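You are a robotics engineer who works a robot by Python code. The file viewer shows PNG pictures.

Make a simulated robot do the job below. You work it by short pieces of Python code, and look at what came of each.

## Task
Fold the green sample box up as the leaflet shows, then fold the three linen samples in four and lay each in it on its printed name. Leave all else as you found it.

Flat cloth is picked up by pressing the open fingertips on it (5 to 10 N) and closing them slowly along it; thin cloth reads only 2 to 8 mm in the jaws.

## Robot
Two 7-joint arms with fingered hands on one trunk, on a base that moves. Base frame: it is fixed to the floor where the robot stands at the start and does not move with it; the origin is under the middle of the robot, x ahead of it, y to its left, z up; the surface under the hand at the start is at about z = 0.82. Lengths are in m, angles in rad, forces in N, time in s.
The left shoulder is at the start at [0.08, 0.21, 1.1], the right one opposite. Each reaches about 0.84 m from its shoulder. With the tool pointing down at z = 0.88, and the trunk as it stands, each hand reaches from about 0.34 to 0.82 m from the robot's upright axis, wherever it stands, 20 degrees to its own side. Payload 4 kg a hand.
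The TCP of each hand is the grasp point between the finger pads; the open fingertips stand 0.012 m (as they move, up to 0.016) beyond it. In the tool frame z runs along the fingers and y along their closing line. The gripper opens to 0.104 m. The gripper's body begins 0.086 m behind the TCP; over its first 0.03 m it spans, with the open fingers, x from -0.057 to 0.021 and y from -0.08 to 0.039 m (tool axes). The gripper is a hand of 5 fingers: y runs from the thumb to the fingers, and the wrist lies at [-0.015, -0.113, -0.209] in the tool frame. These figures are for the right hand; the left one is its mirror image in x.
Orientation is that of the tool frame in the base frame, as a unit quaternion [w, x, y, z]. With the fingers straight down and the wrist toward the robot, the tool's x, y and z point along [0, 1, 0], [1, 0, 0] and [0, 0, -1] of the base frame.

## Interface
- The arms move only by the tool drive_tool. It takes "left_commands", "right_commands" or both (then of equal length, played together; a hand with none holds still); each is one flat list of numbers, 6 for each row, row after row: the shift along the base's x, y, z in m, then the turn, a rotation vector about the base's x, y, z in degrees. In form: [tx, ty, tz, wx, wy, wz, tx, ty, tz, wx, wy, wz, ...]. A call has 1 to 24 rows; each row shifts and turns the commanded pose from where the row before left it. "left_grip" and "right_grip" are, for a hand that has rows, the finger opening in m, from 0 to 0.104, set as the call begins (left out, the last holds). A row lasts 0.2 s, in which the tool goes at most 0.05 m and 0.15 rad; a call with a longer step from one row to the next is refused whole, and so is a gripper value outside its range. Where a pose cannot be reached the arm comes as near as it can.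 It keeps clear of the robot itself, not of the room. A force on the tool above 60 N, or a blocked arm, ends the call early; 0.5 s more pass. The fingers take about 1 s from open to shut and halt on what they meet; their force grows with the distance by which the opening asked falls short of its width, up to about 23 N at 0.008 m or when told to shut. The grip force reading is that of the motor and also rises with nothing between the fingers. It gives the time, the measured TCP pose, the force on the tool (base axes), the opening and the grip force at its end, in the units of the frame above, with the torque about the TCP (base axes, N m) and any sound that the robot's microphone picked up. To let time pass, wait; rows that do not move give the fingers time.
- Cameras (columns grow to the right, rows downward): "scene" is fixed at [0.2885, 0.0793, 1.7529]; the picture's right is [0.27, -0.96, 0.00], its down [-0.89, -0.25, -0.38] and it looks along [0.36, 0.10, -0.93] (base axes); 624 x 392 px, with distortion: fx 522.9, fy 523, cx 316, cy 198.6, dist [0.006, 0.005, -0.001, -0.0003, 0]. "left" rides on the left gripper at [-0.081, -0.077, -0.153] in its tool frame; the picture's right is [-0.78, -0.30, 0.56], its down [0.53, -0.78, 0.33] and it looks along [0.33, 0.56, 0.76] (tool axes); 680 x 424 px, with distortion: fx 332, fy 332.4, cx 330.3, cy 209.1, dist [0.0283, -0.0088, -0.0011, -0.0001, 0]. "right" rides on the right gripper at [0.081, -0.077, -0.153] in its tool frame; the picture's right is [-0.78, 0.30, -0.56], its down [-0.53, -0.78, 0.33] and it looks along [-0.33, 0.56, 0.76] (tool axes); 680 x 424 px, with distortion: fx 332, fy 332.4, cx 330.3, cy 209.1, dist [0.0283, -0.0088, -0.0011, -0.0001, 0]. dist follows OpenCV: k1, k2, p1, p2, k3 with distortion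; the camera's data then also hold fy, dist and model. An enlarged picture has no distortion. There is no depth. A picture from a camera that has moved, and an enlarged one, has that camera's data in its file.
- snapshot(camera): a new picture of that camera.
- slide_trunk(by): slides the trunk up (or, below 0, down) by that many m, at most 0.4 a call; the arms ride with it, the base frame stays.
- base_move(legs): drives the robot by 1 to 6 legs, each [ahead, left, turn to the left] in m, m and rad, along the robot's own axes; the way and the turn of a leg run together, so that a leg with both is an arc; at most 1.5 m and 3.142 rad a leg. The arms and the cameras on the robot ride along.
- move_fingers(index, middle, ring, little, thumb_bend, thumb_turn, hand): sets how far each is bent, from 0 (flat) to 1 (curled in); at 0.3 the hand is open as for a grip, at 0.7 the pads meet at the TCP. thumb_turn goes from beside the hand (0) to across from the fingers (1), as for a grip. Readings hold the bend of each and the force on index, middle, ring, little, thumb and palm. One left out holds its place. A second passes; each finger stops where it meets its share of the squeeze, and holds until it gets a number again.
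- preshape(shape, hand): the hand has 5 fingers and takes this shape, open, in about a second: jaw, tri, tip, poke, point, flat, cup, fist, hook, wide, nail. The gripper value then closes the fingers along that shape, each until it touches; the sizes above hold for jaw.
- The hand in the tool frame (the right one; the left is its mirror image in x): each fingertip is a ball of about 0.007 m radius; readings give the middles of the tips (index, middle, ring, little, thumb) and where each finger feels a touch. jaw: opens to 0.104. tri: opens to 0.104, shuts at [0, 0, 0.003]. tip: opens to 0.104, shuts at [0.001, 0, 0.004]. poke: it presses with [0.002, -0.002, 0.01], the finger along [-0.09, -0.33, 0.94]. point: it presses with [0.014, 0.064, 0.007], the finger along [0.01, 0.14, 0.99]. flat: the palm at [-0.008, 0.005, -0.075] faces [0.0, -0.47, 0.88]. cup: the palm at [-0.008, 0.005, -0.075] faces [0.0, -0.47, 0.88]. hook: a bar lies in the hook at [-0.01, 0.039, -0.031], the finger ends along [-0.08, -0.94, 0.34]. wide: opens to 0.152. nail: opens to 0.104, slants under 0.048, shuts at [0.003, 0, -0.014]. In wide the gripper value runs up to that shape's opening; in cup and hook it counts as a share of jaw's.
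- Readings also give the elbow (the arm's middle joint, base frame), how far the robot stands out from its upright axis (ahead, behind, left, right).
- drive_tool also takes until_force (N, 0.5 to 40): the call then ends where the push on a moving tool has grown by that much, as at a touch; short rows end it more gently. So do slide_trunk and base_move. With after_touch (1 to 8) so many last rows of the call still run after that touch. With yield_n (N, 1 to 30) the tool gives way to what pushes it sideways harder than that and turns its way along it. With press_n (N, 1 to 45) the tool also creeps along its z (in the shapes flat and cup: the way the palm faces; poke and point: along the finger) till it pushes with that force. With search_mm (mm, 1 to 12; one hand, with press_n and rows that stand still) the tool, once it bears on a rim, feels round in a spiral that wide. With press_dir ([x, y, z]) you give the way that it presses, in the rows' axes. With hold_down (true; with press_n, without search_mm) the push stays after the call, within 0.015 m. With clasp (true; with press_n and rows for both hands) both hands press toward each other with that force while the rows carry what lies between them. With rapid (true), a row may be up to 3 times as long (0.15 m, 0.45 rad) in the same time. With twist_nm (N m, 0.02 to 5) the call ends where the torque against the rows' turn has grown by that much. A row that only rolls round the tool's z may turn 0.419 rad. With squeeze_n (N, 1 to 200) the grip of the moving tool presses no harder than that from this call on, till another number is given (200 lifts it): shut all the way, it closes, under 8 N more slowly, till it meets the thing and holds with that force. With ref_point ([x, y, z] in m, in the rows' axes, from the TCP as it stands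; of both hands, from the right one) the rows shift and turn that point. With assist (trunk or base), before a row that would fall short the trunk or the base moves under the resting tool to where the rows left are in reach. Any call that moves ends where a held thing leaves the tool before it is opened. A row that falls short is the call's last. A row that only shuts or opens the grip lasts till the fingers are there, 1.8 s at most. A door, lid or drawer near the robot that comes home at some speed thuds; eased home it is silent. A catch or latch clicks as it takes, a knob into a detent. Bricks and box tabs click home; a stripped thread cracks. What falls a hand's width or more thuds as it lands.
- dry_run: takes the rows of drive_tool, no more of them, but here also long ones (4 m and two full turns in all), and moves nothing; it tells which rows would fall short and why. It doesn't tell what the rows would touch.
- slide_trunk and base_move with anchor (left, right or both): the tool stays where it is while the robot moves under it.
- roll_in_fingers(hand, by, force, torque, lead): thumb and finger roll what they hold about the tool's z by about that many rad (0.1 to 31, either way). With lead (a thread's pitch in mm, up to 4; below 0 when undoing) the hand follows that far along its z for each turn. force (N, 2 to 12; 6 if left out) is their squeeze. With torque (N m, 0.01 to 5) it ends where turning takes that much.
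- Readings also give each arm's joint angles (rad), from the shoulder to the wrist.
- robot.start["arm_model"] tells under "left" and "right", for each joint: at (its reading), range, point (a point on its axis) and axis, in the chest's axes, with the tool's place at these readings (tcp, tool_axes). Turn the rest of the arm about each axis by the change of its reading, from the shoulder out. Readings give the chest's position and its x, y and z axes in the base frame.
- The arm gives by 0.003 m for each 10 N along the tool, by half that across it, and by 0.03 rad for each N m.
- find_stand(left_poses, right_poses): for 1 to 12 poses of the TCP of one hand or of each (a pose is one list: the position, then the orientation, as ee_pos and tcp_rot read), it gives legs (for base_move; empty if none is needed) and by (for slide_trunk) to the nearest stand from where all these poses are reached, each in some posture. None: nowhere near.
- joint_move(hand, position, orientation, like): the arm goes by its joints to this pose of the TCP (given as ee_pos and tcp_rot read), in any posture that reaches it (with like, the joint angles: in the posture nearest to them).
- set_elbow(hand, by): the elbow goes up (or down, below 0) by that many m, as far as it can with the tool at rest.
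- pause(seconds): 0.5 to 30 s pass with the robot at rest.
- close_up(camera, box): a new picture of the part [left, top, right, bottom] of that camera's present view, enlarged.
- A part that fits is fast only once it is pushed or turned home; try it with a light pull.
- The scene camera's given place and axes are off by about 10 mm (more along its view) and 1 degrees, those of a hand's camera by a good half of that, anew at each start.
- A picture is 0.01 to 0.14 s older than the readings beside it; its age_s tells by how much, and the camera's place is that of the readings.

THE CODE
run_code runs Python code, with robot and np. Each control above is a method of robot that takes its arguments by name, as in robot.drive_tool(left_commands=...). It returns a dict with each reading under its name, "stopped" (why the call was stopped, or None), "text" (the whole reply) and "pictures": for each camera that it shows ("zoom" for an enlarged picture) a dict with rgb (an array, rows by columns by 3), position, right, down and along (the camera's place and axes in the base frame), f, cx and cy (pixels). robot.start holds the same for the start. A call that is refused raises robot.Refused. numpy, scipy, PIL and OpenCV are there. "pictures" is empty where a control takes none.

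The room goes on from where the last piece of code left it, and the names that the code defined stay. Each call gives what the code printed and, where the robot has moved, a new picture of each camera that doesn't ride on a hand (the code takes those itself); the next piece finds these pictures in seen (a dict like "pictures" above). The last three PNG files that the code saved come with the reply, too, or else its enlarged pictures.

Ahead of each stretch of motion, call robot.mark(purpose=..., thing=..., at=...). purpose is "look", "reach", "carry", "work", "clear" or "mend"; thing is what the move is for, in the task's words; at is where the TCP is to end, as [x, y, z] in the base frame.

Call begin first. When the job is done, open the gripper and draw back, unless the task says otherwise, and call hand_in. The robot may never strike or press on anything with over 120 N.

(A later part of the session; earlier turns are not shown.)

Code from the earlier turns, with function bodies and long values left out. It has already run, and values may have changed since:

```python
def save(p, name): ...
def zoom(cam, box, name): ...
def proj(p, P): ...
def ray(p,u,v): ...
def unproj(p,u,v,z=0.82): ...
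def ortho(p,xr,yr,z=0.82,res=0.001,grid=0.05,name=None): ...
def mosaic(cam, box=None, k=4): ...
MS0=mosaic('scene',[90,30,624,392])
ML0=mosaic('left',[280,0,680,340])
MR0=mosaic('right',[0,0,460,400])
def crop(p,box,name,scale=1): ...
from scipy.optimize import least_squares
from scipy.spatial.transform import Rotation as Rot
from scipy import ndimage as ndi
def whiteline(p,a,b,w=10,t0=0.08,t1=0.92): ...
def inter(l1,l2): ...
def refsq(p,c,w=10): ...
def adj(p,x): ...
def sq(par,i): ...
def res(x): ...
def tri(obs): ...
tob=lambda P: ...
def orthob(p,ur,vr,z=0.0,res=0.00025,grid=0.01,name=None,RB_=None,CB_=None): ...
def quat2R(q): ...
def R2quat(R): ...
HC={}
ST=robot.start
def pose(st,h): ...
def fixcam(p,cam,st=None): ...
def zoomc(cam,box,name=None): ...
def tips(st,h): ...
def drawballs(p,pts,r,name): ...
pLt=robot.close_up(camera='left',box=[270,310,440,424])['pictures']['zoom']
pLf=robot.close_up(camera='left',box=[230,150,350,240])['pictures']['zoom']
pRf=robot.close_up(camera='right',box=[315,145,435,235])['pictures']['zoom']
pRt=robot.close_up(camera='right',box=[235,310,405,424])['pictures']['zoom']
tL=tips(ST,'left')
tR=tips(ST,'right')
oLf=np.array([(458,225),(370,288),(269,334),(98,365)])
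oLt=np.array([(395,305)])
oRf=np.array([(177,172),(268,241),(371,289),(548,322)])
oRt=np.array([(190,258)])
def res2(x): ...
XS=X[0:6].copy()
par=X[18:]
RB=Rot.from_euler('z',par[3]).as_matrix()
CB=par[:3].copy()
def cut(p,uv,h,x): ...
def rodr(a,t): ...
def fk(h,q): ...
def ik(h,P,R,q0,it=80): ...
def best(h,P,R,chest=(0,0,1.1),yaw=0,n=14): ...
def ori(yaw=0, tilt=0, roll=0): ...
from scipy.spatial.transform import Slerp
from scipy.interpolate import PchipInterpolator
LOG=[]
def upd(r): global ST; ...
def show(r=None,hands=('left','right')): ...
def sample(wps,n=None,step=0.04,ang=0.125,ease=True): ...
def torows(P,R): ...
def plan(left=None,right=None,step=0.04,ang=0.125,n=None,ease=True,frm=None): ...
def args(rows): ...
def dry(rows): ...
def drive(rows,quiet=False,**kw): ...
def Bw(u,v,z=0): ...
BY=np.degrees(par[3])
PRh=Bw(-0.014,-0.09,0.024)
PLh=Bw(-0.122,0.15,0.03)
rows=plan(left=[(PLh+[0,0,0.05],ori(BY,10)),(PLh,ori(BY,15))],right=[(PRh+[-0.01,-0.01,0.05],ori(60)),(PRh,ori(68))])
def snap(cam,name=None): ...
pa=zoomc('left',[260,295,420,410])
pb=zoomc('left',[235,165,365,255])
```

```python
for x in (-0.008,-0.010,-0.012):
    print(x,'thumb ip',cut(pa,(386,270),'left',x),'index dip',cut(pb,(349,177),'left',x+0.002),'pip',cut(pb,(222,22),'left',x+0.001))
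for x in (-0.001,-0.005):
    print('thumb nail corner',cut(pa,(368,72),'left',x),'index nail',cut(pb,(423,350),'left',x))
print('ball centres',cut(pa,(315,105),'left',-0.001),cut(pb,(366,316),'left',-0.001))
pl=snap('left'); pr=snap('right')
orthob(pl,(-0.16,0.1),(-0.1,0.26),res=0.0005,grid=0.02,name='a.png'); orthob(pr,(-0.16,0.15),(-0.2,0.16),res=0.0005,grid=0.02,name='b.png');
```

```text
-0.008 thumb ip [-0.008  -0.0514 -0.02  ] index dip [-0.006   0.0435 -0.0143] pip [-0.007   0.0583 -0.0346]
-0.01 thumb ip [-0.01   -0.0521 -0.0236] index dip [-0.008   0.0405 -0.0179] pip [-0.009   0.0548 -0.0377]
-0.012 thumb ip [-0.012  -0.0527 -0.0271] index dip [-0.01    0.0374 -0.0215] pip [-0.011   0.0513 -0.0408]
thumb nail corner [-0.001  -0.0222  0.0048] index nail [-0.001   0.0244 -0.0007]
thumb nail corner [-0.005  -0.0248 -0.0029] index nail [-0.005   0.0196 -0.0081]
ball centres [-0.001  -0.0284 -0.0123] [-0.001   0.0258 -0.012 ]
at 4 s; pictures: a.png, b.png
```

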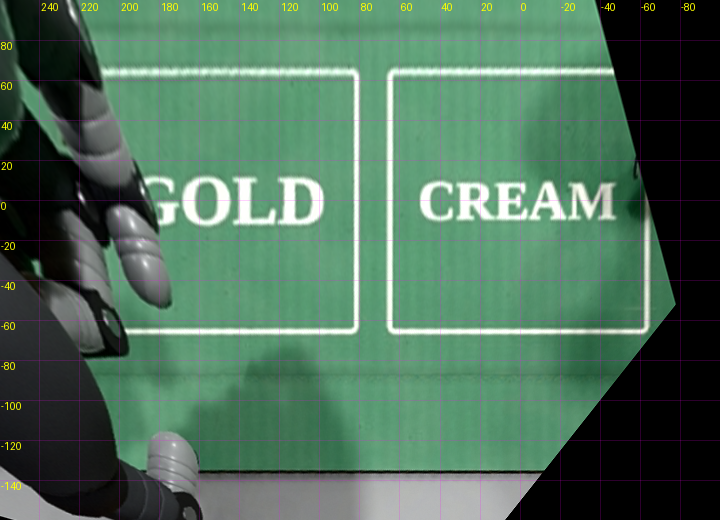

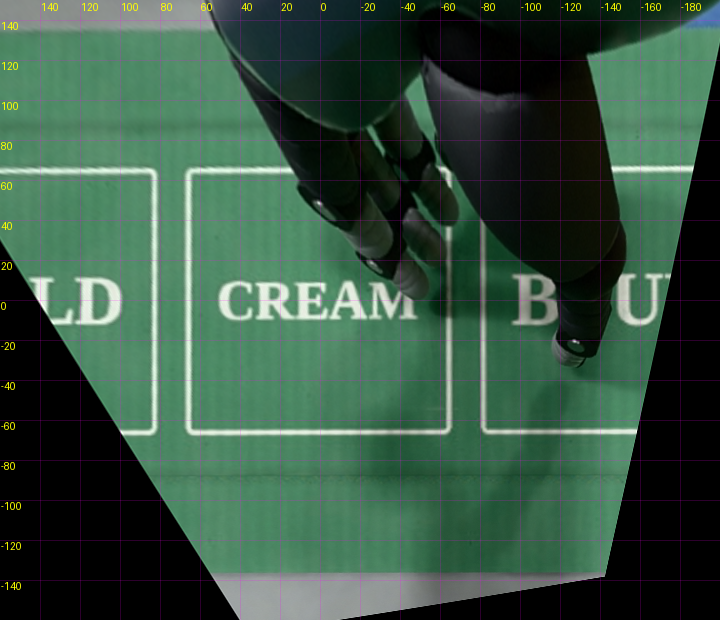

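```python
def rowsof(h,lst): return {h:np.array([list(x)+[0]*(6-len(x)) for x in lst],float)}
robot.mark(purpose='work',thing='green sample box: hold the base down',at=[float(x) for x in Bw(-0.014,-0.09,0.011)])
r=drive(rowsof('right',[(0,0,-0.005)]*5),until_force=3)
print(tips(ST,'right'))
r=drive(rowsof('right',[(0,0,0)]*3),press_n=16,hold_down=True)
print(tips(ST,'right'),ST['right_bend'])
```

```text
t 5.5 stopped stopped in row 4 (right hand): the force on the tool changed by as much as was asked; the commanded pose now lies on the row's line, as far along as the tool got
  left pos [0.4658 0.2696 0.8534] F [0.7, -0.7, -0.4] M [0.03, -0.04, 0.01] w 0.0405 gf 0.0 ff [0.0, 0.1, 0.0, 0.0, 0.0, 0.1]
  right pos [0.5957 0.0417 0.8355] F [0.1, 0.0, 1.1] M [-0.01, -0.01, 0.0] w 0.0594 gf 0.0 ff [0.0, 0.6, 0.1, 0.0, 0.0, 0.0]
  extra {'right_touch': [None, [-0.0078, 0.0365, 0.012], None, None, None], "right joints allow a turn about the tool's z of": [2.443, -0.698], 'stopped in row 4 (right hand)': "the force on the tool changed by as much as was asked; the commanded pose now lies on the row's line, as far along as the tool got"}
[[0.6048 0.0779 0.8312]
 [0.6193 0.0722 0.8309]
 [0.6351 0.0665 0.8365]
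 [0.6487 0.0596 0.8467]
 [0.5816 0.0066 0.8322]]
t 6.3 stopped None
  left pos [0.4659 0.2684 0.8541] F [1.3, 0.5, -0.6] M [0.02, 0.03, 0.03] w 0.0405 gf 0.0 ff [0.0, 0.0, 0.1, 0.1, 0.0, 0.0]
  right pos [0.5951 0.0423 0.8345] F [0.6, 0.1, 14.1] M [-0.06, 0.02, 0.01] w 0.0594 gf 0.1 ff [3.9, 3.4, 0.1, 0.0, 7.8, 0.0]
  extra {'left_mean force': [0.39, 0.45, -0.06], 'right_mean force': [1.01, 0.1, 10.04], 'right_still pressing with': 16, 'right_touch': [[0.0103, 0.0386, 0.0127], [-0.0075, 0.0368, 0.0119], None, None, [0.0036, -0.0426, 0.0109]], "right joints allow a turn about the tool's z of": [2.443, -0.698]}
[[0.6043 0.0784 0.8303]
 [0.6188 0.0728 0.8301]
 [0.6346 0.067  0.8358]
 [0.648  0.0601 0.8461]
 [0.5809 0.0073 0.8311]] [0.47, 0.47, 0.47, 0.48, 0.48, 1.0]
at 6 s; pictures: scene
```

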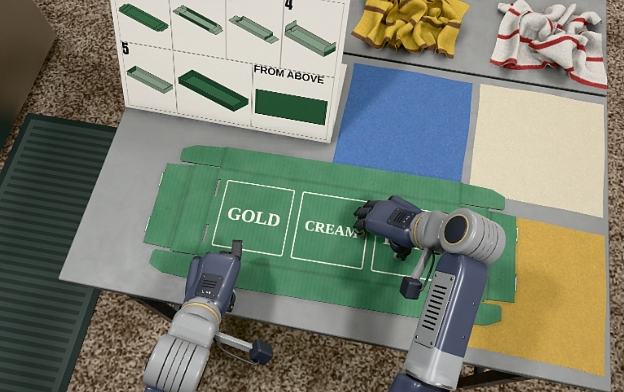

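```python
def rays(p,uv):
    uv=np.asarray(uv,float); a=(uv[:,0]-p['cx'])/p['f']; b=(uv[:,1]-p['cy'])/p.get('fy',p['f'])
    if p.get('dist') is not None:
        k1,k2,p1,p2,k3=p['dist']; a0,b0=a.copy(),b.copy()
        for _ in range(10):
            r2=a*a+b*b; rad=1+k1*r2+k2*r2*r2+k3*r2**3
            a=(a0-(2*p1*a*b+p2*(r2+2*a*a)))/rad; b=(b0-(p1*(r2+2*b*b)+2*p2*a*b))/rad
    return a[:,None]*p['right']+b[:,None]*p['down']+p['along']
SQ=[0.1289,0.1300,0.1459]  # along v, along u, pitch
def lineobs(p,search=0.006,CB_=None,RB_=None):
    CB_=CB if CB_ is None else CB_; RB_=RB if RB_ is None else RB_
    img=np.asarray(p['rgb']).astype(float); H,W=img.shape[:2]; obs=[]
    s=np.arange(-search,search+1e-9,0.0002)
    for i in range(3):
        for ax in (0,1):
            for sg in (-1,1):
                for t in np.linspace(-0.055,0.055,12):
                    c=np.array([0,(1-i)*SQ[2],0.]); c[ax]+=sg*(SQ[1] if ax==0 else SQ[0])/2; c[1-ax]+=t
                    Q=np.tile(c,(len(s),1)); Q[:,ax]+=s; uv=proj(p,Q@RB_.T+CB_)
                    if uv.min()<1 or uv[:,0].max()>W-2 or uv[:,1].max()>H-2: continue
                    v=np.stack([ndi.map_coordinates(img[...,k],[uv[:,1],uv[:,0]],order=1) for k in range(3)],1)
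                    if not all(e[1]>1.2*e[0] and e[1]>1.1*e[2] and e[1]>40 for e in(v[0],v[-1])): continue
                    g=v[:,0]; 
                    if g.max()-g.min()<55: continue
                    w=np.clip(g-(g.max()+g.min())/2,0,None); 
                    if (w>0).sum()*0.0002>0.005: continue
                    obs.append((*(w@uv/w.sum()),i,ax,sg))
    return np.array(obs)
def lineres(p,obs,cb,th,sqp):
    d=rays(p,obs[:,:2]); o=p['position']; Q=o+d*((cb[2]-o[2])/d[:,2])[:,None]
    q=(Q-cb)@Rot.from_euler('z',th).as_matrix()
    return np.where(obs[:,3]==0,q[:,0]-obs[:,4]*sqp[1]/2,q[:,1]-(1-obs[:,2])*sqp[2]-obs[:,4]*sqp[0]/2)
def corr(p,cam,Rt,xs,hc):
    return adj(p,xs) if cam=='scene' else adj(p,np.r_[Rt@hc[cam][:3],Rt@hc[cam][3:]])
VIEWS=[]
def addview(p,cam,st):
    Rt=None if cam=='scene' else pose(st,cam)[1]
    o=lineobs(corr(p,cam,Rt,XS,HC)); VIEWS.append((p,cam,Rt,o)); print(cam,len(o))
addview(MS0,'scene',None); addview(ML0,'left',robot.start); addview(MR0,'right',robot.start)
for c in('left','right'): addview(robot.snapshot(camera=c)['pictures'][c],c,ST)
Rt0={h:pose(robot.start,h)[1] for h in('left','right')}
pb_raw=robot.close_up(camera='left',box=[235,165,365,255])['pictures']['zoom']; pa_raw=robot.close_up(camera='left',box=[260,295,420,410])['pictures']['zoom']; tL2=tips(ST,'left'); RtL2=pose(ST,'left')[1]
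def res3(x):
    xs=x[:6]; hc={'left':x[6:12],'right':x[12:18]}; cb=x[18:21]; th=x[21]; sqp=x[22:25]; out=[]
    for k,(p,cam,Rt,o) in enumerate(VIEWS):
        q=adj(corr(p,cam,Rt,xs,hc),x[25+6*k:31+6*k]); out.append(lineres(q,o,cb,th,sqp)/0.0004)
        out.append(x[25+6*k:31+6*k]/np.r_[[0.0007]*3,[0.002]*3])
    for pp,cam,Rt,T,O in((pLf,'left',Rt0['left'],tL[:4],oLf),(pLt,'left',Rt0['left'],tL[4:],oLt),(pRf,'right',Rt0['right'],tR[:4],oRf),(pRt,'right',Rt0['right'],tR[4:],oRt),(pb_raw,'left',RtL2,tL2[:1],np.array([(366,316)])),(pa_raw,'left',RtL2,tL2[4:],np.array([(315,105)]))):
        out.append((proj(corr(pp,cam,Rt,xs,hc),T)-O).ravel()/8)
    out.append(np.r_[xs[:3]/0.012,xs[3:]/0.012,x[6:9]/0.005,x[9:12]/0.008,x[12:15]/0.005,x[15:18]/0.008,(cb[2]-0.8232)/0.0005])
    return np.concatenate(out)
x0=np.r_[XS,HC['left'],HC['right'],CB,par[3],SQ,np.zeros(6*len(VIEWS))]
sol=least_squares(res3,x0,loss='soft_l1',f_scale=2); x=sol.x
print(x[:6],x[6:12],x[12:18],x[18:25],np.std(sol.fun)); print(x[25:].reshape(-1,6))
XS=x[:6].copy(); HC={'left':x[6:12].copy(),'right':x[12:18].copy()}; CB=x[18:21].copy(); TH=x[21]; SQ=list(x[22:25]); RB=Rot.from_euler('z',TH).as_matrix(); BY=np.degrees(TH)
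print('scale',SQ[2]/0.1477)
```

```text
scene 142
left 77
right 106
left 72
right 74
[ 0.0042  0.0035 -0.0216 -0.0033 -0.0005 -0.0088] [-0.0044  0.001  -0.0035 -0.0008  0.001  -0.0021] [-0.006   0.0002  0.0019  0.0039 -0.0077  0.0032] [0.5998 0.1324 0.8228 0.098  0.1284 0.1294 0.1453] 0.2623858769940722
[[ 0.      0.     -0.0001 -0.0001 -0.     -0.0002]
 [-0.0002  0.0002 -0.0002  0.0007 -0.0002 -0.0007]
 [-0.0001 -0.0004  0.0001 -0.0001  0.0009  0.0008]
 [ 0.0005 -0.0005  0.0006 -0.0007 -0.001   0.    ]
 [-0.0002  0.0007  0.0003  0.0013 -0.001  -0.0004]]
scale 0.9835756212942632
at 6 s; pictures: 097_zoom.png, 098_zoom.png
```

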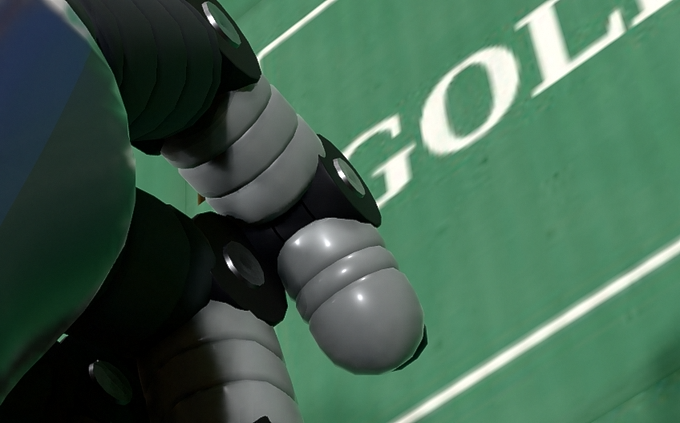

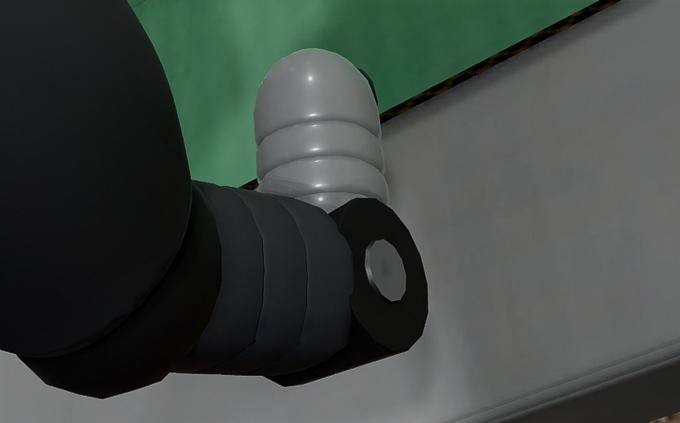

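```python
tob=lambda P:(np.asarray(P)-CB)@RB
def tipat(h,i,target,R): return (np.asarray(target)-R@np.array(ST[h+'_fingertips'][i]),R)
ZT=0.821
Rn=ori(BY,7)
tgt=tipat('left',4,Bw(-0.153,0.15,0.0105),Rn)
robot.mark(purpose='reach',thing='green sample box: edge of the near wall',at=[float(v) for v in tgt[0]])
drive(plan(left=[tgt],ang=0.07),quiet=True)
r=drive(rowsof('left',[(0,0,-0.002)]*6),until_force=2)
print(tob(tips(ST,'left')),ST['left_fingertips'])
zoomc('left',[270,280,410,380],'a.png');
```

```text
t 9.2 stopped stopped in row 6 (left hand): the force on the tool changed by as much as was asked; the commanded pose now lies on the row's line, as far along as the tool got
  left pos [0.462  0.2709 0.8159] F [0.3, -0.5, -0.9] M [-0.02, 0.0, 0.03] w 0.0405 gf 0.0 ff [0.0, 0.0, 0.1, 0.0, 0.0, 0.1]
  right pos [0.5951 0.0414 0.8345] F [-0.3, -0.4, 16.6] M [-0.11, 0.14, -0.02] w 0.0568 gf 1.0 ff [5.1, 1.3, 0.0, 0.0, 10.0, 0.1]
  extra {'right_still pressing with': 16, 'right_touch': [[0.0108, 0.0384, 0.0116], [-0.0064, 0.0356, 0.0121], None, None, [0.0038, -0.04, 0.0109]], "left joints allow a turn about the tool's z of": [3.84, -1.047], 'stopped in row 6 (left hand)': "the force on the tool changed by as much as was asked; the commanded pose now lies on the row's line, as far along as the tool got"}
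[[-0.0985  0.1504  0.0101]
 [-0.1326  0.1607  0.0387]
 [-0.1365  0.1766  0.0472]
 [-0.1387  0.1883  0.0533]
 [-0.153   0.1502  0.0037]] [[-0.001, 0.0269, -0.0139], [0.0092, -0.0035, -0.0464], [0.025, -0.0064, -0.0554], [0.0367, -0.0078, -0.0618], [-0.0011, -0.0279, -0.014]]
at 9 s; pictures: scene, a.png
```

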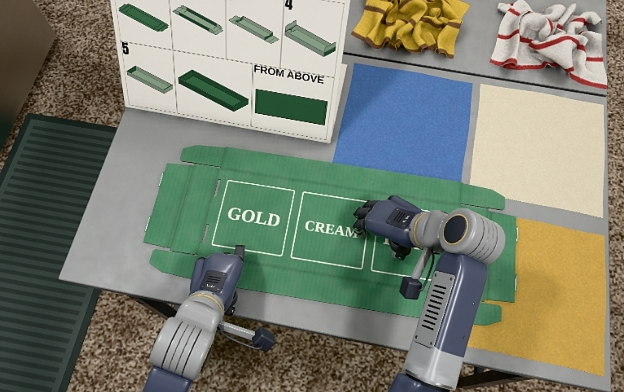

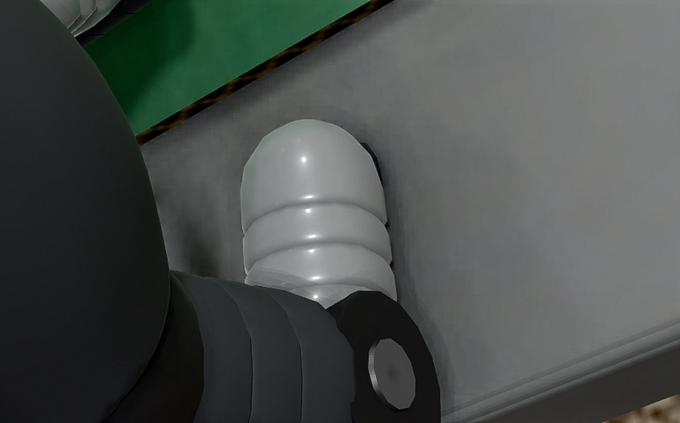

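```python
U=RB[:,0]; V=RB[:,1]; Zv=np.array([0,0,1.])
robot.mark(purpose='work',thing='green sample box: nail under the near wall',at=[float(v) for v in np.array(ST['left_ee_pos'])+0.018*U])
r=drive(rowsof('left',[(0,0,0)]*2+[0.003*U]*6),press_n=3,press_dir=[0,0,-1],until_force=8)
print(tob(tips(ST,'left')),ST['left_fingertips'])
zoomc('left',[270,280,410,380],'a.png');
```

```text
t 11.3 stopped None
  left pos [0.4779 0.2735 0.8157] F [-4.6, -0.1, 4.2] M [-0.03, 0.09, 0.0] w 0.041 gf 0.0 ff [0.0, 0.0, 0.0, 0.0, 6.4, 0.0]
  right pos [0.5947 0.0412 0.8345] F [0.1, -0.5, 15.3] M [-0.06, 0.1, -0.01] w 0.0576 gf 0.2 ff [5.0, 1.2, 0.0, 0.0, 8.9, 0.0]
  extra {'left_touch': [None, None, None, None, [0.0023, -0.0268, -0.0068]], 'right_still pressing with': 16, 'right_touch': [[0.0098, 0.0398, 0.0119], [-0.0074, 0.0365, 0.0117], None, None, [0.0041, -0.0402, 0.0107]], "left joints allow a turn about the tool's z of": [3.665, -1.047]}
[[-0.0824  0.1514  0.0098]
 [-0.1164  0.1616  0.0385]
 [-0.1203  0.1774  0.0471]
 [-0.1225  0.1892  0.0532]
 [-0.1376  0.1506  0.0039]] [[-0.001, 0.0269, -0.0139], [0.0092, -0.0035, -0.0464], [0.025, -0.0064, -0.0554], [0.0367, -0.0078, -0.0618], [-0.0017, -0.0286, -0.0144]]
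at 12 s; pictures: scene, a.png
```

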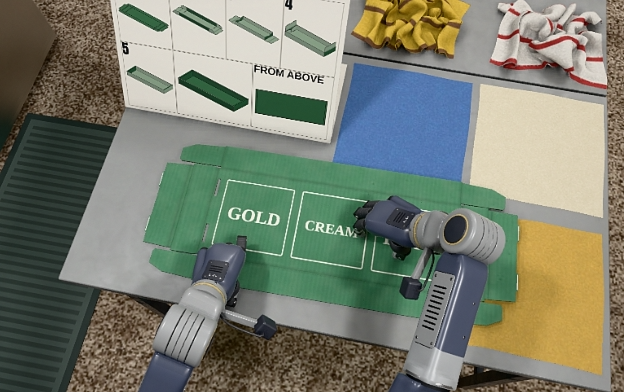

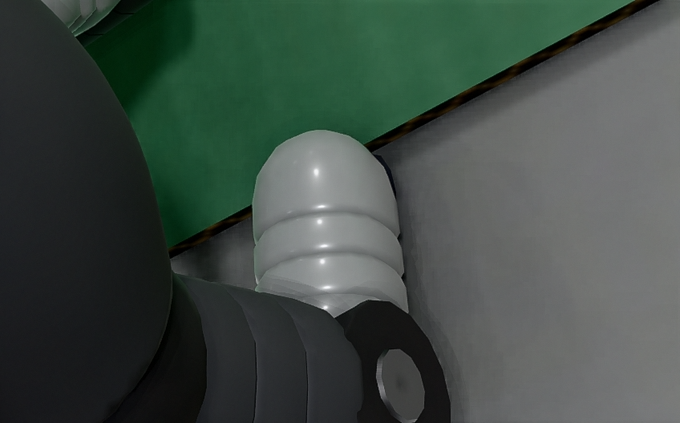

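```python
def boxfit(p,search=0.008):
    o=lineobs(p,search)
    s=least_squares(lambda x:lineres(p,o,np.r_[x[:2],CB[2]],x[2],SQ)/0.0004,np.r_[CB[:2],TH],loss='soft_l1')
    return s.x,len(o),np.std(s.fun)*0.4
pl=snap('left'); print(boxfit(pl),CB,TH); print(boxfit(snap('right')))
pz=zoomc('left',[300,285,413,355],'a.png')
for uv in [(0,0)]: pass
orthob(pz,(-0.16,-0.11),(0.10,0.17),res=0.0001,grid=0.005,name='b.png');
```

```text
(array([0.5994, 0.1316, 0.0969]), 54, np.float64(0.2017669869743955)) [0.5998 0.1324 0.8228] 0.09802055395865217
(array([0.5995, 0.1309, 0.0965]), 73, np.float64(0.2695169916349697))
at 12 s; pictures: a.png, b.png
```

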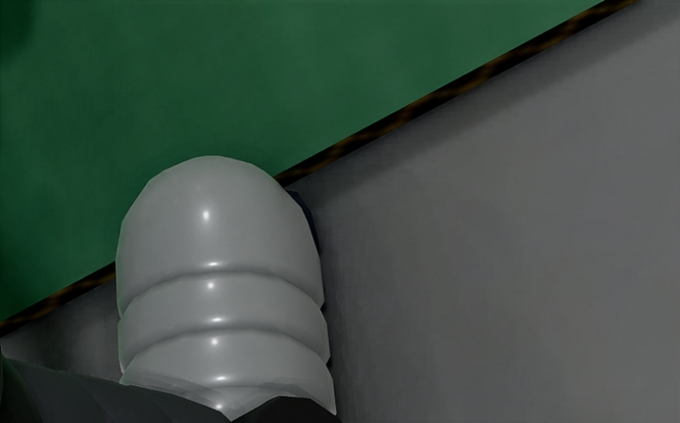

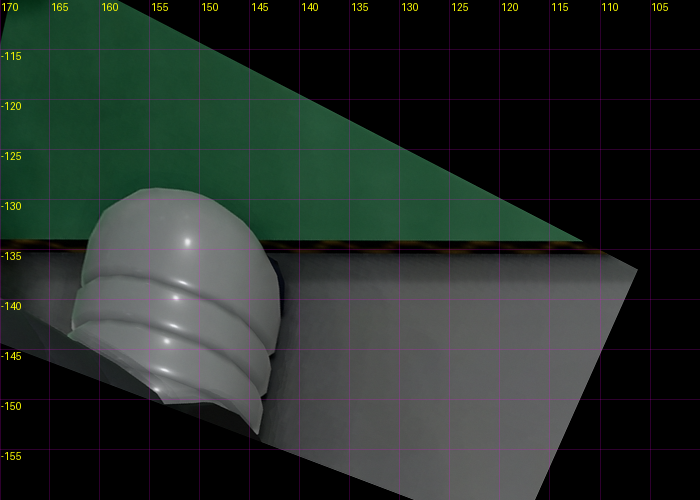

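```python
r=drive(rowsof('left',[0.0015*U]*4),press_n=3,press_dir=[0,0,-1],until_force=7)
print(tob(tips(ST,'left'))[4],ST['left_fingertips'][4])
pl=snap('left'); print(boxfit(pl))
pz=zoomc('left',[300,285,413,355],'a.png')
orthob(pz,(-0.16,-0.11),(0.10,0.17),res=0.0001,grid=0.005,name='b.png');
```

```text
t 12.8 stopped None
  left pos [0.4831 0.2736 0.8158] F [-5.3, -0.3, 3.0] M [-0.03, 0.07, -0.04] w 0.0412 gf 0.1 ff [0.0, 0.0, 0.1, 0.0, 6.6, 0.0]
  right pos [0.5955 0.0409 0.8345] F [3.2, -0.5, 14.8] M [-0.13, 0.05, -0.03] w 0.0574 gf 0.6 ff [4.2, 1.0, 0.0, 0.0, 9.1, 0.0]
  extra {'left_touch': [None, None, None, None, [0.0007, -0.0246, -0.0067]], 'right_still pressing with': 16, 'right_touch': [[0.0086, 0.0389, 0.0116], [-0.0067, 0.036, 0.0116], None, None, [0.0032, -0.0403, 0.0113]], "left joints allow a turn about the tool's z of": [3.665, -1.047]}
[-0.1322  0.1499  0.0048] [-0.002, -0.0283, -0.0152]
(array([0.605 , 0.1327, 0.0799]), 40, np.float64(0.24661975210879455))
at 13 s; pictures: scene, a.png, b.png
```

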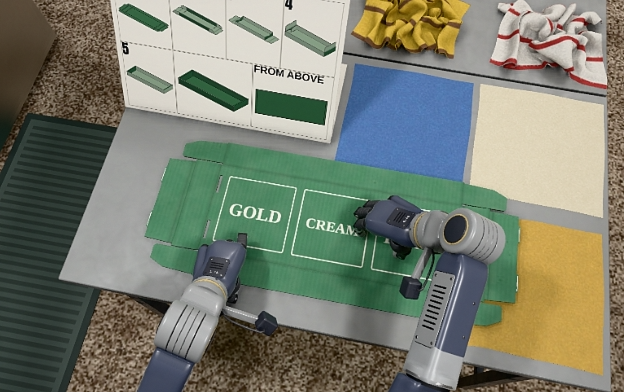

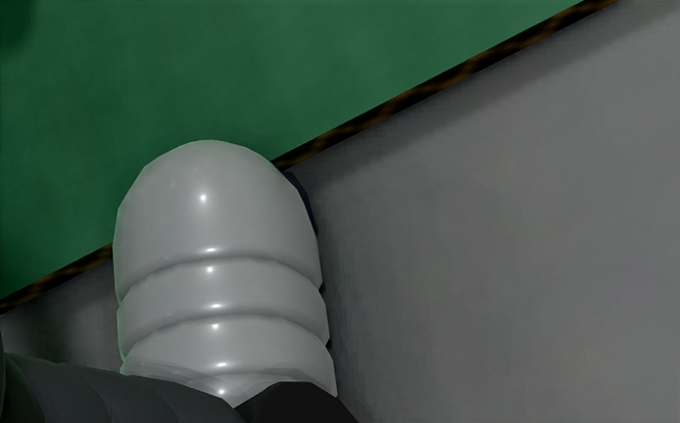

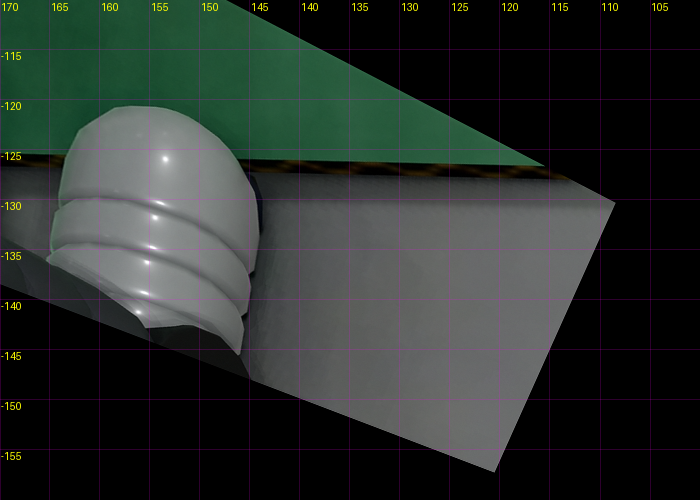

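```python
def setbox(x):
    global CB,TH,RB,BY,U,V
    CB=np.r_[x[:2],CB[2]]; TH=x[2]; RB=Rot.from_euler('z',TH).as_matrix(); BY=np.degrees(TH); U=RB[:,0]; V=RB[:,1]
setbox(boxfit(pl)[0]); print(boxfit(pl),boxfit(snap('right')))
robot.mark(purpose='work',thing='green sample box: lift the near wall',at=[float(v) for v in np.array(ST['left_ee_pos'])+[0.001,0,0.007]])
r=drive(rowsof('left',[0.0004*U+0.0022*Zv]*3))
print(tob(tips(ST,'left'))[4],ST['left_fingertips'][4])
pl=snap('left'); print(boxfit(pl))
pz=zoomc('left',[300,285,413,355],'a.png')
orthob(pz,(-0.16,-0.11),(0.10,0.17),res=0.0001,grid=0.005,name='b.png');
```

```text
(array([0.6051, 0.1327, 0.0733]), 56, np.float64(0.14431082714838023)) (array([0.6038, 0.1306, 0.0773]), 72, np.float64(0.1845116534150545))
t 14.2 stopped None
  left pos [0.4867 0.2725 0.8213] F [-0.5, -0.3, -0.7] M [0.0, 0.03, -0.02] w 0.0416 gf 0.1 ff [0.0, 0.0, 0.0, 0.0, 0.0, 0.1]
  right pos [0.5958 0.0424 0.8349] F [1.3, -0.1, 16.7] M [-0.1, 0.09, -0.03] w 0.0575 gf 0.5 ff [5.0, 1.3, 0.0, 0.1, 9.5, 0.0]
  extra {'right_still pressing with': 16, 'right_touch': [[0.0088, 0.0388, 0.012], [-0.0067, 0.0357, 0.0117], None, None, [0.0034, -0.0404, 0.0111]], "left joints allow a turn about the tool's z of": [3.665, -1.047]}
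[-0.1368  0.1482  0.01  ] [-0.0001, -0.0284, -0.015]
(array([0.6053, 0.1323, 0.0743]), 57, np.float64(0.19417596191579745))
at 14 s; pictures: scene, a.png, b.png
```

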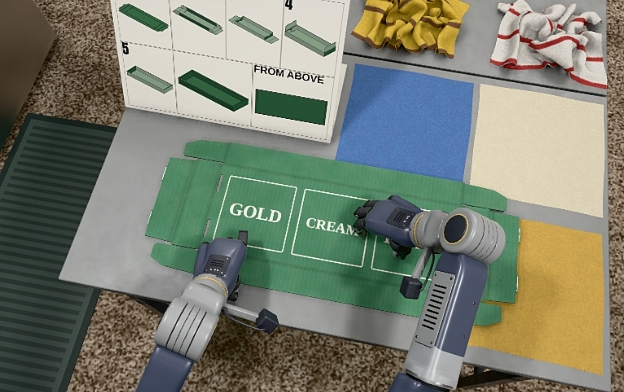

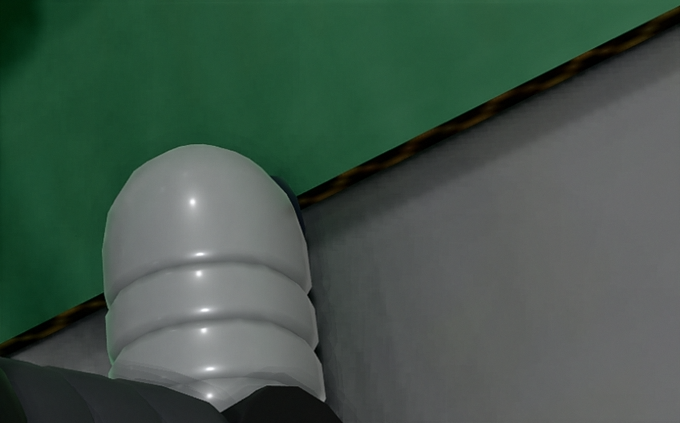

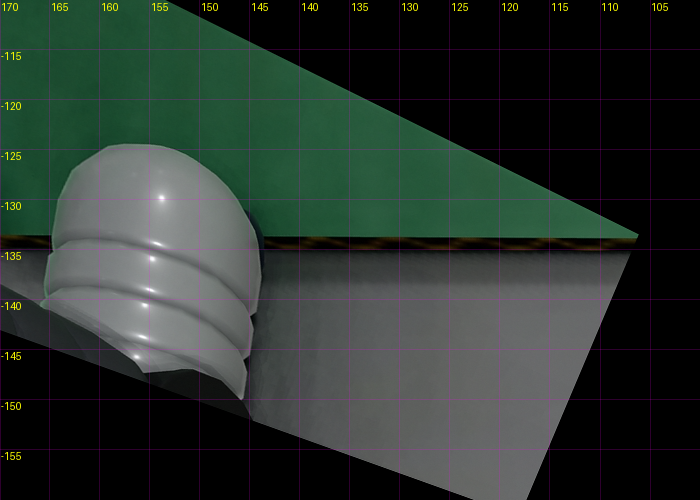

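```python
ZT=0.8203
setbox((boxfit(snap('left'))[0]+boxfit(snap('right'))[0])/2); print(CB,BY)
ps=snap('scene'); print(boxfit(ps))
ortho(ps,(0.35,1.05),(-0.42,0.65),z=ZT,name='a.png')
ortho(snap('left'),(0.38,0.48),(0.08,0.36),z=ZT,res=0.0003,grid=0.01,name='b.png')
ortho(corr(MR0,'right',Rt0['right'],XS,HC),(0.39,0.49),(-0.36,0.12),z=ZT,res=0.0005,grid=0.02,name='c.png');
```

```text
[0.6049 0.1314 0.8228] 4.257929205356525
(array([0.6052, 0.1325, 0.0744]), 94, np.float64(0.16044434071777688))
at 14 s; pictures: a.png, b.png, c.png
```

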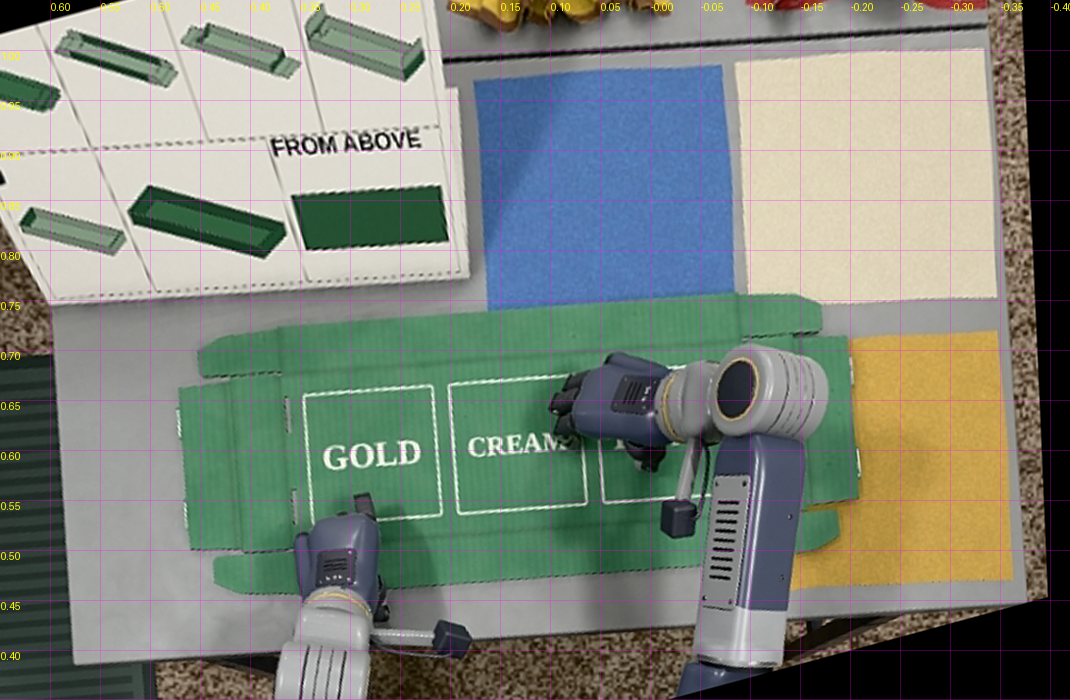

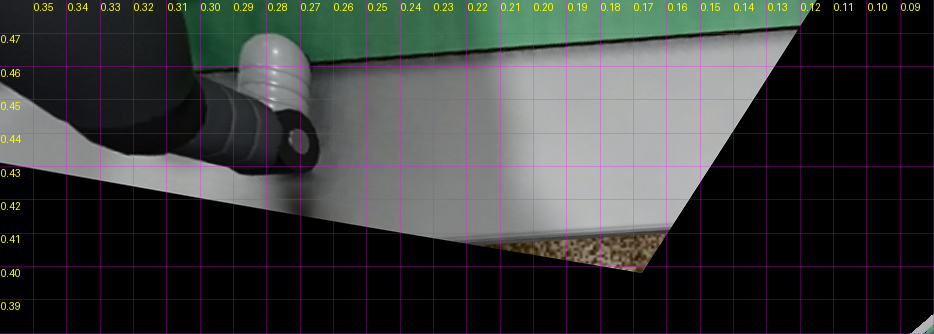

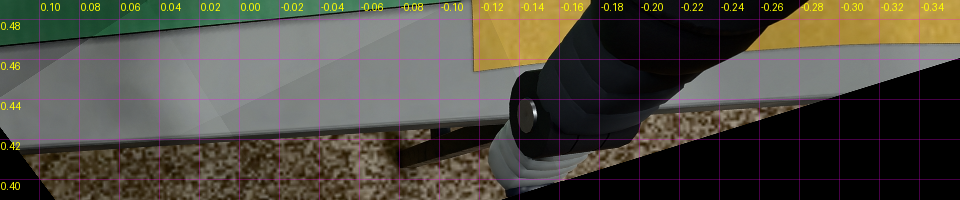

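```python
TY=3.73; UT=np.array([np.cos(np.radians(TY)),np.sin(np.radians(TY)),0]); VT=np.array([-UT[1],UT[0],0]); E0=np.array([0.4232,0,ZT])
C1=CB+0.10*VT; C1=C1+UT*(0.055-(C1-E0)@UT); print(C1)
def T1(u,v,z): return C1+u*UT+v*VT+z*Zv
tests=[('right',Bw(-0.02,-0.03,0.012),ori(TY)),('right',T1(-0.02,-0.03,0.012),ori(TY)),('left',T1(0.11,0.15,0.01),ori(TY,-27)),('left',T1(-0.10,0.15,-0.01),ori(TY,30)),('left',T1(-0.05,0.31,-0.01),ori(TY,30)),('left',T1(0.0,0.33,0.07),ori(TY-90)),('left',T1(0.0,0.23,0.02),ori(TY-90)),
('right',T1(-0.05,-0.31,-0.01),ori(TY,30)),('right',T1(0.0,-0.33,0.07),ori(TY+90)),('right',T1(0.0,-0.23,0.02),ori(TY+90)),('left',T1(0.01,0.0,0.012),ori(TY-60))]
for ch in [(0,0,1.1),(0,0.2,1.1),(0.0,0.2,1.22),(-0.05,0.2,1.18)]:
    print('chest',ch)
    for h,P,R in tests:
        b=best(h,P,R,ch,n=8); print('  ',h,np.round(P,2),'none' if b is None else '%.2f el %s'%(b[0],np.round(b[2],2)))
```

```text
[0.4638 0.2224 0.8228]
chest (0, 0, 1.1)
   right [0.59 0.1  0.83] 0.74 el [0.21 0.   0.93]
   right [0.45 0.19 0.83] 0.54 el [0.12 0.01 0.9 ]
   left [0.56 0.38 0.83] 0.56 el [0.26 0.44 1.05]
   left [0.35 0.37 0.81] 0.38 el [0.06 0.11 0.82]
   left [0.39 0.53 0.81] 0.58 el [0.12 0.27 0.81]
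   left [0.44 0.55 0.89] 0.00 el [0.22 0.47 1.08]
   left [0.45 0.45 0.84] 0.29 el [0.17 0.49 1.05]
   right [ 0.43 -0.09  0.81] 0.39 el [ 0.05 -0.32  0.82]
   right [ 0.49 -0.11  0.89] 0.08 el [ 0.3  -0.01  1.13]
   right [ 0.48 -0.01  0.84] 0.15 el [ 0.28 -0.21  0.87]
   left [0.47 0.22 0.83] 0.70 el [0.17 0.46 0.97]
chest (0, 0.2, 1.1)
   right [0.59 0.1  0.83] 0.87 el [0.22 0.24 1.01]
   right [0.45 0.19 0.83] 0.48 el [0.09 0.17 0.86]
   left [0.56 0.38 0.83] 0.62 el [0.32 0.58 1.08]
   left [0.35 0.37 0.81] 0.18 el [-0.15  0.33  0.92]
   left [0.39 0.53 0.81] 0.35 el [0.04 0.3  0.82]
   left [0.44 0.55 0.89] 0.08 el [0.18 0.66 0.97]
   left [0.45 0.45 0.84] 0.66 el [0.18 0.69 1.08]
   right [ 0.43 -0.09  0.81] 0.41 el [0.18 0.17 0.89]
   right [ 0.49 -0.11  0.89] 0.10 el [0.36 0.03 1.18]
   right [ 0.48 -0.01  0.84] 0.17 el [0.34 0.12 1.14]
   left [0.47 0.22 0.83] 0.84 el [0.3  0.6  1.02]
chest (0.0, 0.2, 1.22)
   right [0.59 0.1  0.83] 0.94 el [0.19 0.17 1.01]
   right [0.45 0.19 0.83] 0.65 el [0.1  0.02 0.92]
   left [0.56 0.38 0.83] 0.75 el [0.31 0.56 1.12]
   left [0.35 0.37 0.81] 0.35 el [-0.13  0.32  1.02]
   left [0.39 0.53 0.81] 0.71 el [-0.03  0.33  0.95]
   left [0.44 0.55 0.89] 0.63 el [0.16 0.69 1.16]
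   left [0.45 0.45 0.84] 0.73 el [0.17 0.66 1.09]
   right [ 0.43 -0.09  0.81] 0.48 el [-0.06 -0.15  0.99]
   right [ 0.49 -0.11  0.89] 0.27 el [0.38 0.02 1.22]
   right [ 0.48 -0.01  0.84] 0.35 el [0.35 0.1  1.19]
   left [0.47 0.22 0.83] 0.96 el [0.22 0.54 1.  ]
chest (-0.05, 0.2, 1.18)
   right [0.59 0.1  0.83] 1.00 el [0.19 0.18 1.02]
   right [0.45 0.19 0.83] 0.69 el [0.07 0.12 0.91]
   left [0.56 0.38 0.83] 0.74 el [0.29 0.53 1.12]
   left [0.35 0.37 0.81] 0.46 el [-0.14  0.29  0.96]
   left [0.39 0.53 0.81] 0.67 el [-0.03  0.33  0.9 ]
   left [0.44 0.55 0.89] 0.53 el [0.16 0.68 1.17]
   left [0.45 0.45 0.84] 0.66 el [0.17 0.65 1.07]
   right [ 0.43 -0.09  0.81] 0.62 el [-0.07 -0.14  0.93]
   right [ 0.49 -0.11  0.89] 0.22 el [0.33 0.   1.2 ]
   right [ 0.48 -0.01  0.84] 0.36 el [0.31 0.08 1.18]
   left [0.47 0.22 0.83] 1.03 el [0.24 0.57 1.05]
at 14 s; pictures: none, as the robot has not moved
```

```python
PR=Bw(-0.019,-0.03,0.026); p0,R0c=pose(ST,'right')
robot.mark(purpose='reach',thing='green sample box: base, to slide it to the table edge',at=[float(v) for v in Bw(-0.019,-0.03,0.011)])
pl0,Rl0=pose(ST,'left')
rows=plan(right=[(p0+[0,0,0.014],ori(62)),(PR,ori(BY))],left=[(pl0+[0,0.0,0.02],ori(TY,0))])
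d=dry(rows)
r=drive(rows,right_grip=0.104)
r=upd(robot.slide_trunk(by=0.12,anchor='right')); show(r)
r=upd(robot.base_move(legs=[[-0.03,0.17,0]],anchor='right')); show(r)
print(ST['robot x, y, heading'],ST['chest position'],tob(tips(ST,'right')))
```

```text
DRY 10 rows: every row is in reach
left fingertips at the last pose, as now bent (base frame): [[0.514, 0.275, 0.855], [0.483, 0.283, 0.888], [0.479, 0.298, 0.896], [0.477, 0.31, 0.903], [0.46, 0.271, 0.856]]
right fingertips at the last pose, as now bent (base frame): [[0.623, 0.107, 0.834], [0.624, 0.091, 0.835], [0.627, 0.075, 0.838], [0.627, 0.06, 0.849], [0.551, 0.095, 0.837]]
t 17.4 stopped None
  left pos [0.4888 0.2733 0.8405] F [1.0, 0.4, 0.0] M [-0.01, 0.0, -0.02] w 0.0416 gf 0.1 ff [0.0, 0.0, 0.0, 0.0, 0.0, 0.0]
  right pos [0.5853 0.0995 0.8375] F [0.5, 0.2, 0.1] M [0.01, 0.03, 0.01] w 0.0961 gf 0.2 ff [0.0, 0.1, 0.0, 0.0, 0.0, 0.0]
  extra {"left joints allow a turn about the tool's z of": [3.491, -0.873], "right joints allow a turn about the tool's z of": [1.047, -1.745]}
t 19.9 stopped None
  left pos [0.4882 0.2728 0.9608] F [0.1, 0.3, -0.1] M [0.01, -0.01, 0.0] w 0.0416 gf 0.1 ff [0.0, 0.0, 0.0, 0.1, 0.0, 0.0]
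  right pos [0.5856 0.0993 0.8371] F [-0.5, 0.0, -0.2] M [-0.04, 0.01, -0.02] w 0.0961 gf 0.1 ff [0.0, 0.0, 0.0, 0.0, 0.0, 0.0]
t 24.2 stopped None
  left pos [0.4585 0.4424 0.9611] F [-0.2, 0.7, -0.8] M [-0.02, 0.0, -0.04] w 0.0416 gf 0.1 ff [0.0, 0.0, 0.0, 0.0, 0.0, 0.0]
  right pos [0.5858 0.0973 0.8378] F [0.2, 1.0, -0.1] M [0.01, -0.01, 0.03] w 0.0961 gf 0.2 ff [0.1, 0.0, 0.0, 0.1, 0.0, 0.1]
[-0.0276, 0.1717, -0.0] [-0.0273, 0.1697, 1.2203] [[ 0.0357 -0.0261  0.0127]
 [ 0.038  -0.0432  0.0112]
 [ 0.0381 -0.0612  0.0152]
 [ 0.0343 -0.0757  0.0345]
 [-0.081  -0.0328  0.0136]]
at 24 s; pictures: scene
```

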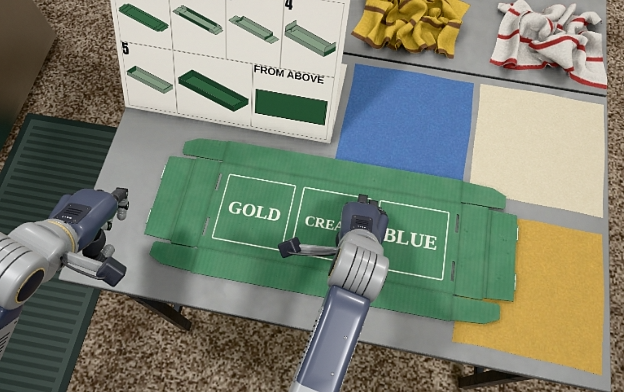

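```python
def findbox(cam='scene',p=None,span=(0.03,0.03,0.08)):
    p=p or snap(cam); img=np.asarray(p['rgb']).astype(float)
    g=img[...,0]; ridge=np.clip(ndi.gaussian_filter(g,1.0)-ndi.gaussian_filter(g,4),0,None)*(ndi.gaussian_filter(img[...,1]-img[...,0],5)>12)
    ridge=ndi.gaussian_filter(ridge,1.0)
    t=np.linspace(-0.06,0.06,9); pts=[]
    for i in range(3):
        for sg in(-1,1):
            pts+= [(sg*SQ[1]/2,(1-i)*SQ[2]+s,0) for s in t]+[(s,(1-i)*SQ[2]+sg*SQ[0]/2,0) for s in t]
    pts=np.array(pts); bestv=(-1,None)
    dx,dy=np.meshgrid(np.arange(-span[0],span[0],0.003),np.arange(-span[1],span[1],0.003)); D=np.c_[dx.ravel(),dy.ravel(),0*dx.ravel()]
    for th in TH+np.arange(-span[2],span[2],0.012):
        Q=(pts@Rot.from_euler('z',th).as_matrix().T+CB)[None]+D[:,None]; uv=proj(p,Q)
        sc=ndi.map_coordinates(ridge,[uv[...,1],uv[...,0]],order=1).sum(1); k=sc.argmax()
        if sc[k]>bestv[0]: bestv=(sc[k],np.r_[CB[:2]+D[k,:2],th])
    setbox(bestv[1]); f=boxfit(p,0.006); setbox(f[0]); f=boxfit(p,0.006); setbox(f[0])
    print('box',cam,CB,'yaw %.2f'%BY,'n',f[1],'rms %.2f'%f[2],'edge dist %.4f'%((CB-E0)@UT)); return p
findbox('scene'); findbox('right'); print(ST['right_fingertips'],ST['right_bend'],tob(tips(ST,'right')))
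print(ST['right_joint angles'],ST['left_joint angles'],ST['right_elbow'],ST['left_elbow'])
snap('right','a.png');
```

```text
box scene [0.6082 0.1354 0.8228] yaw 4.36 n 101 rms 0.18 edge dist 0.1934
box right [0.609  0.1352 0.8228] yaw 4.09 n 61 rms 0.51 edge dist 0.1942
[[0.0062, 0.0573, 0.0023], [-0.0109, 0.0595, 0.0037], [-0.0289, 0.0595, -0.0003], [-0.0434, 0.0557, -0.0196], [0.0, -0.0594, 0.0014]] [0.31, 0.3, 0.3, 0.31, 0.34, 0.97] [[ 0.0314 -0.0295  0.0127]
 [ 0.0338 -0.0465  0.0112]
 [ 0.0339 -0.0646  0.0152]
 [ 0.0302 -0.0791  0.0345]
 [-0.0852 -0.0366  0.0136]]
[-0.806, 0.784, 1.005, 1.22, -0.503, -1.051, -0.225] [1.059, 0.705, -1.058, 1.955, 0.497, -1.583, 0.358] [0.1794, 0.1166, 0.9992] [0.1245, 0.5496, 0.9848]
at 27 s; pictures: a.png
```

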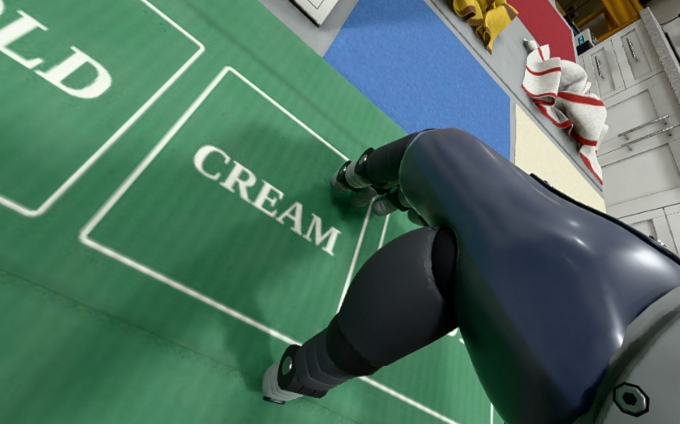

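```python
def cmdoff(h):
    d=robot.dry_run(**{h+'_commands':[0]*6})
    k=[k for k in d if k.startswith(h+' fingertips at the last pose')][0]
    return (np.array(d[k])-tips(ST,h)).mean(0)
print(cmdoff('right'),cmdoff('left'))
C1=CB+0.095*VT; C1=C1+UT*(0.055-(C1-E0)@UT); print(C1)
robot.mark(purpose='carry',thing='green sample box: slide it to overhang the table edge',at=[float(v) for v in C1-0.019*UT-0.033*VT+[0,0,0.011]])
r=drive(rowsof('right',[0.005*U+[0,0,-0.001],0.003*U+[0,0,-0.002],(0,0,-0.001),(0,0,0),(0,0,0)]),press_n=8,right_grip=0.104)
print(tob(tips(ST,'right')))
p0,Rr=pose(ST,'right'); D=C1-CB; du=D@UT; dv=D@VT
Rr2=Rot.from_euler('z',TY-BY,degrees=True).as_matrix()@Rr
wps=[(p0+0.06*VT,Rr),(p0+(dv-0.006)*VT-0.02*UT,Rr2),(p0+dv*VT+du*UT,Rr2)]
rows=plan(right=wps,step=0.016); dry(rows)
r=drive(rows,press_n=8)
setbox(np.r_[C1[:2],np.radians(TY)]); findbox('scene'); findbox('right'); print(tob(tips(ST,'right')))
```

```text
[ 0.001  -0.0007  0.0009] [ 0.0001 -0.0006  0.    ]
[0.4639 0.2209 0.8228]
t 31.2 stopped None
  left pos [0.4584 0.4425 0.9612] F [0.3, -0.1, -0.1] M [-0.01, 0.0, 0.02] w 0.0416 gf 0.0 ff [0.1, 0.1, 0.1, 0.0, 0.1, 0.1]
  right pos [0.5954 0.0975 0.8335] F [-2.1, -0.6, 6.7] M [-0.05, -0.43, -0.02] w 0.0961 gf 0.2 ff [0.0, 7.5, 0.0, 0.0, 0.1, 0.0]
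  extra {'left_mean force': [-0.17, -0.25, -0.04], 'right_mean force': [-2.4, -0.38, 8.21], 'right_touch': [None, [-0.0092, 0.0618, 0.0116], None, None, None], "right joints allow a turn about the tool's z of": [1.396, -1.571]}
[[ 0.0411 -0.03    0.0093]
 [ 0.0434 -0.0471  0.0079]
 [ 0.0434 -0.0651  0.0119]
 [ 0.0394 -0.0797  0.0311]
 [-0.0756 -0.037   0.0083]]
DRY 15 rows: every row is in reach
right fingertips at the last pose, as now bent (base frame): [[0.507, 0.193, 0.826], [0.509, 0.176, 0.825], [0.512, 0.159, 0.829], [0.509, 0.144, 0.848], [0.39, 0.178, 0.828]]
t 35.1 stopped None
  left pos [0.4587 0.4425 0.9612] F [0.0, 1.1, 0.3] M [-0.02, 0.02, 0.0] w 0.0416 gf 0.1 ff [0.0, 0.0, 0.1, 0.0, 0.1, 0.0]
  right pos [0.4532 0.1842 0.8329] F [2.0, -0.8, 10.2] M [-0.03, -0.39, -0.05] w 0.0909 gf 0.1 ff [0.1, 8.1, 0.1, 0.1, 1.5, 0.1]
  extra {'right_touch': [None, [-0.0108, 0.0589, 0.0117], None, None, [0.0014, -0.0592, 0.0082]], "right joints allow a turn about the tool's z of": [2.618, -3.316]}
box scene [0.4806 0.2188 0.8228] yaw 2.57 n 117 rms 0.39 edge dist 0.0715
box right [0.4814 0.2195 0.8228] yaw 2.37 n 58 rms 0.44 edge dist 0.0723
[[ 0.0275 -0.0262  0.009 ]
 [ 0.0281 -0.0432  0.0074]
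 [ 0.0307 -0.0612  0.0113]
 [ 0.0269 -0.076   0.0304]
 [-0.0832 -0.0361  0.0059]]
at 36 s; pictures: scene
```

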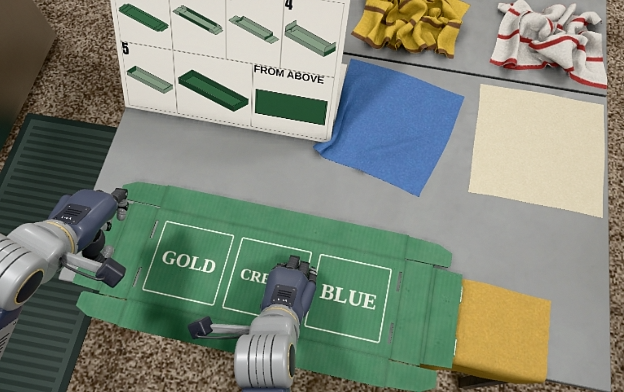

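```python
ps=snap('scene'); ortho(ps,(0.28,1.05),(-0.42,0.65),z=ZT,name='a.png')
snap('right','b.png'); zoomc('scene',[400,240,624,392],'c.png'); print(ST['t'])
```

```text
35.1
at 36 s; pictures: a.png, b.png, c.png
```

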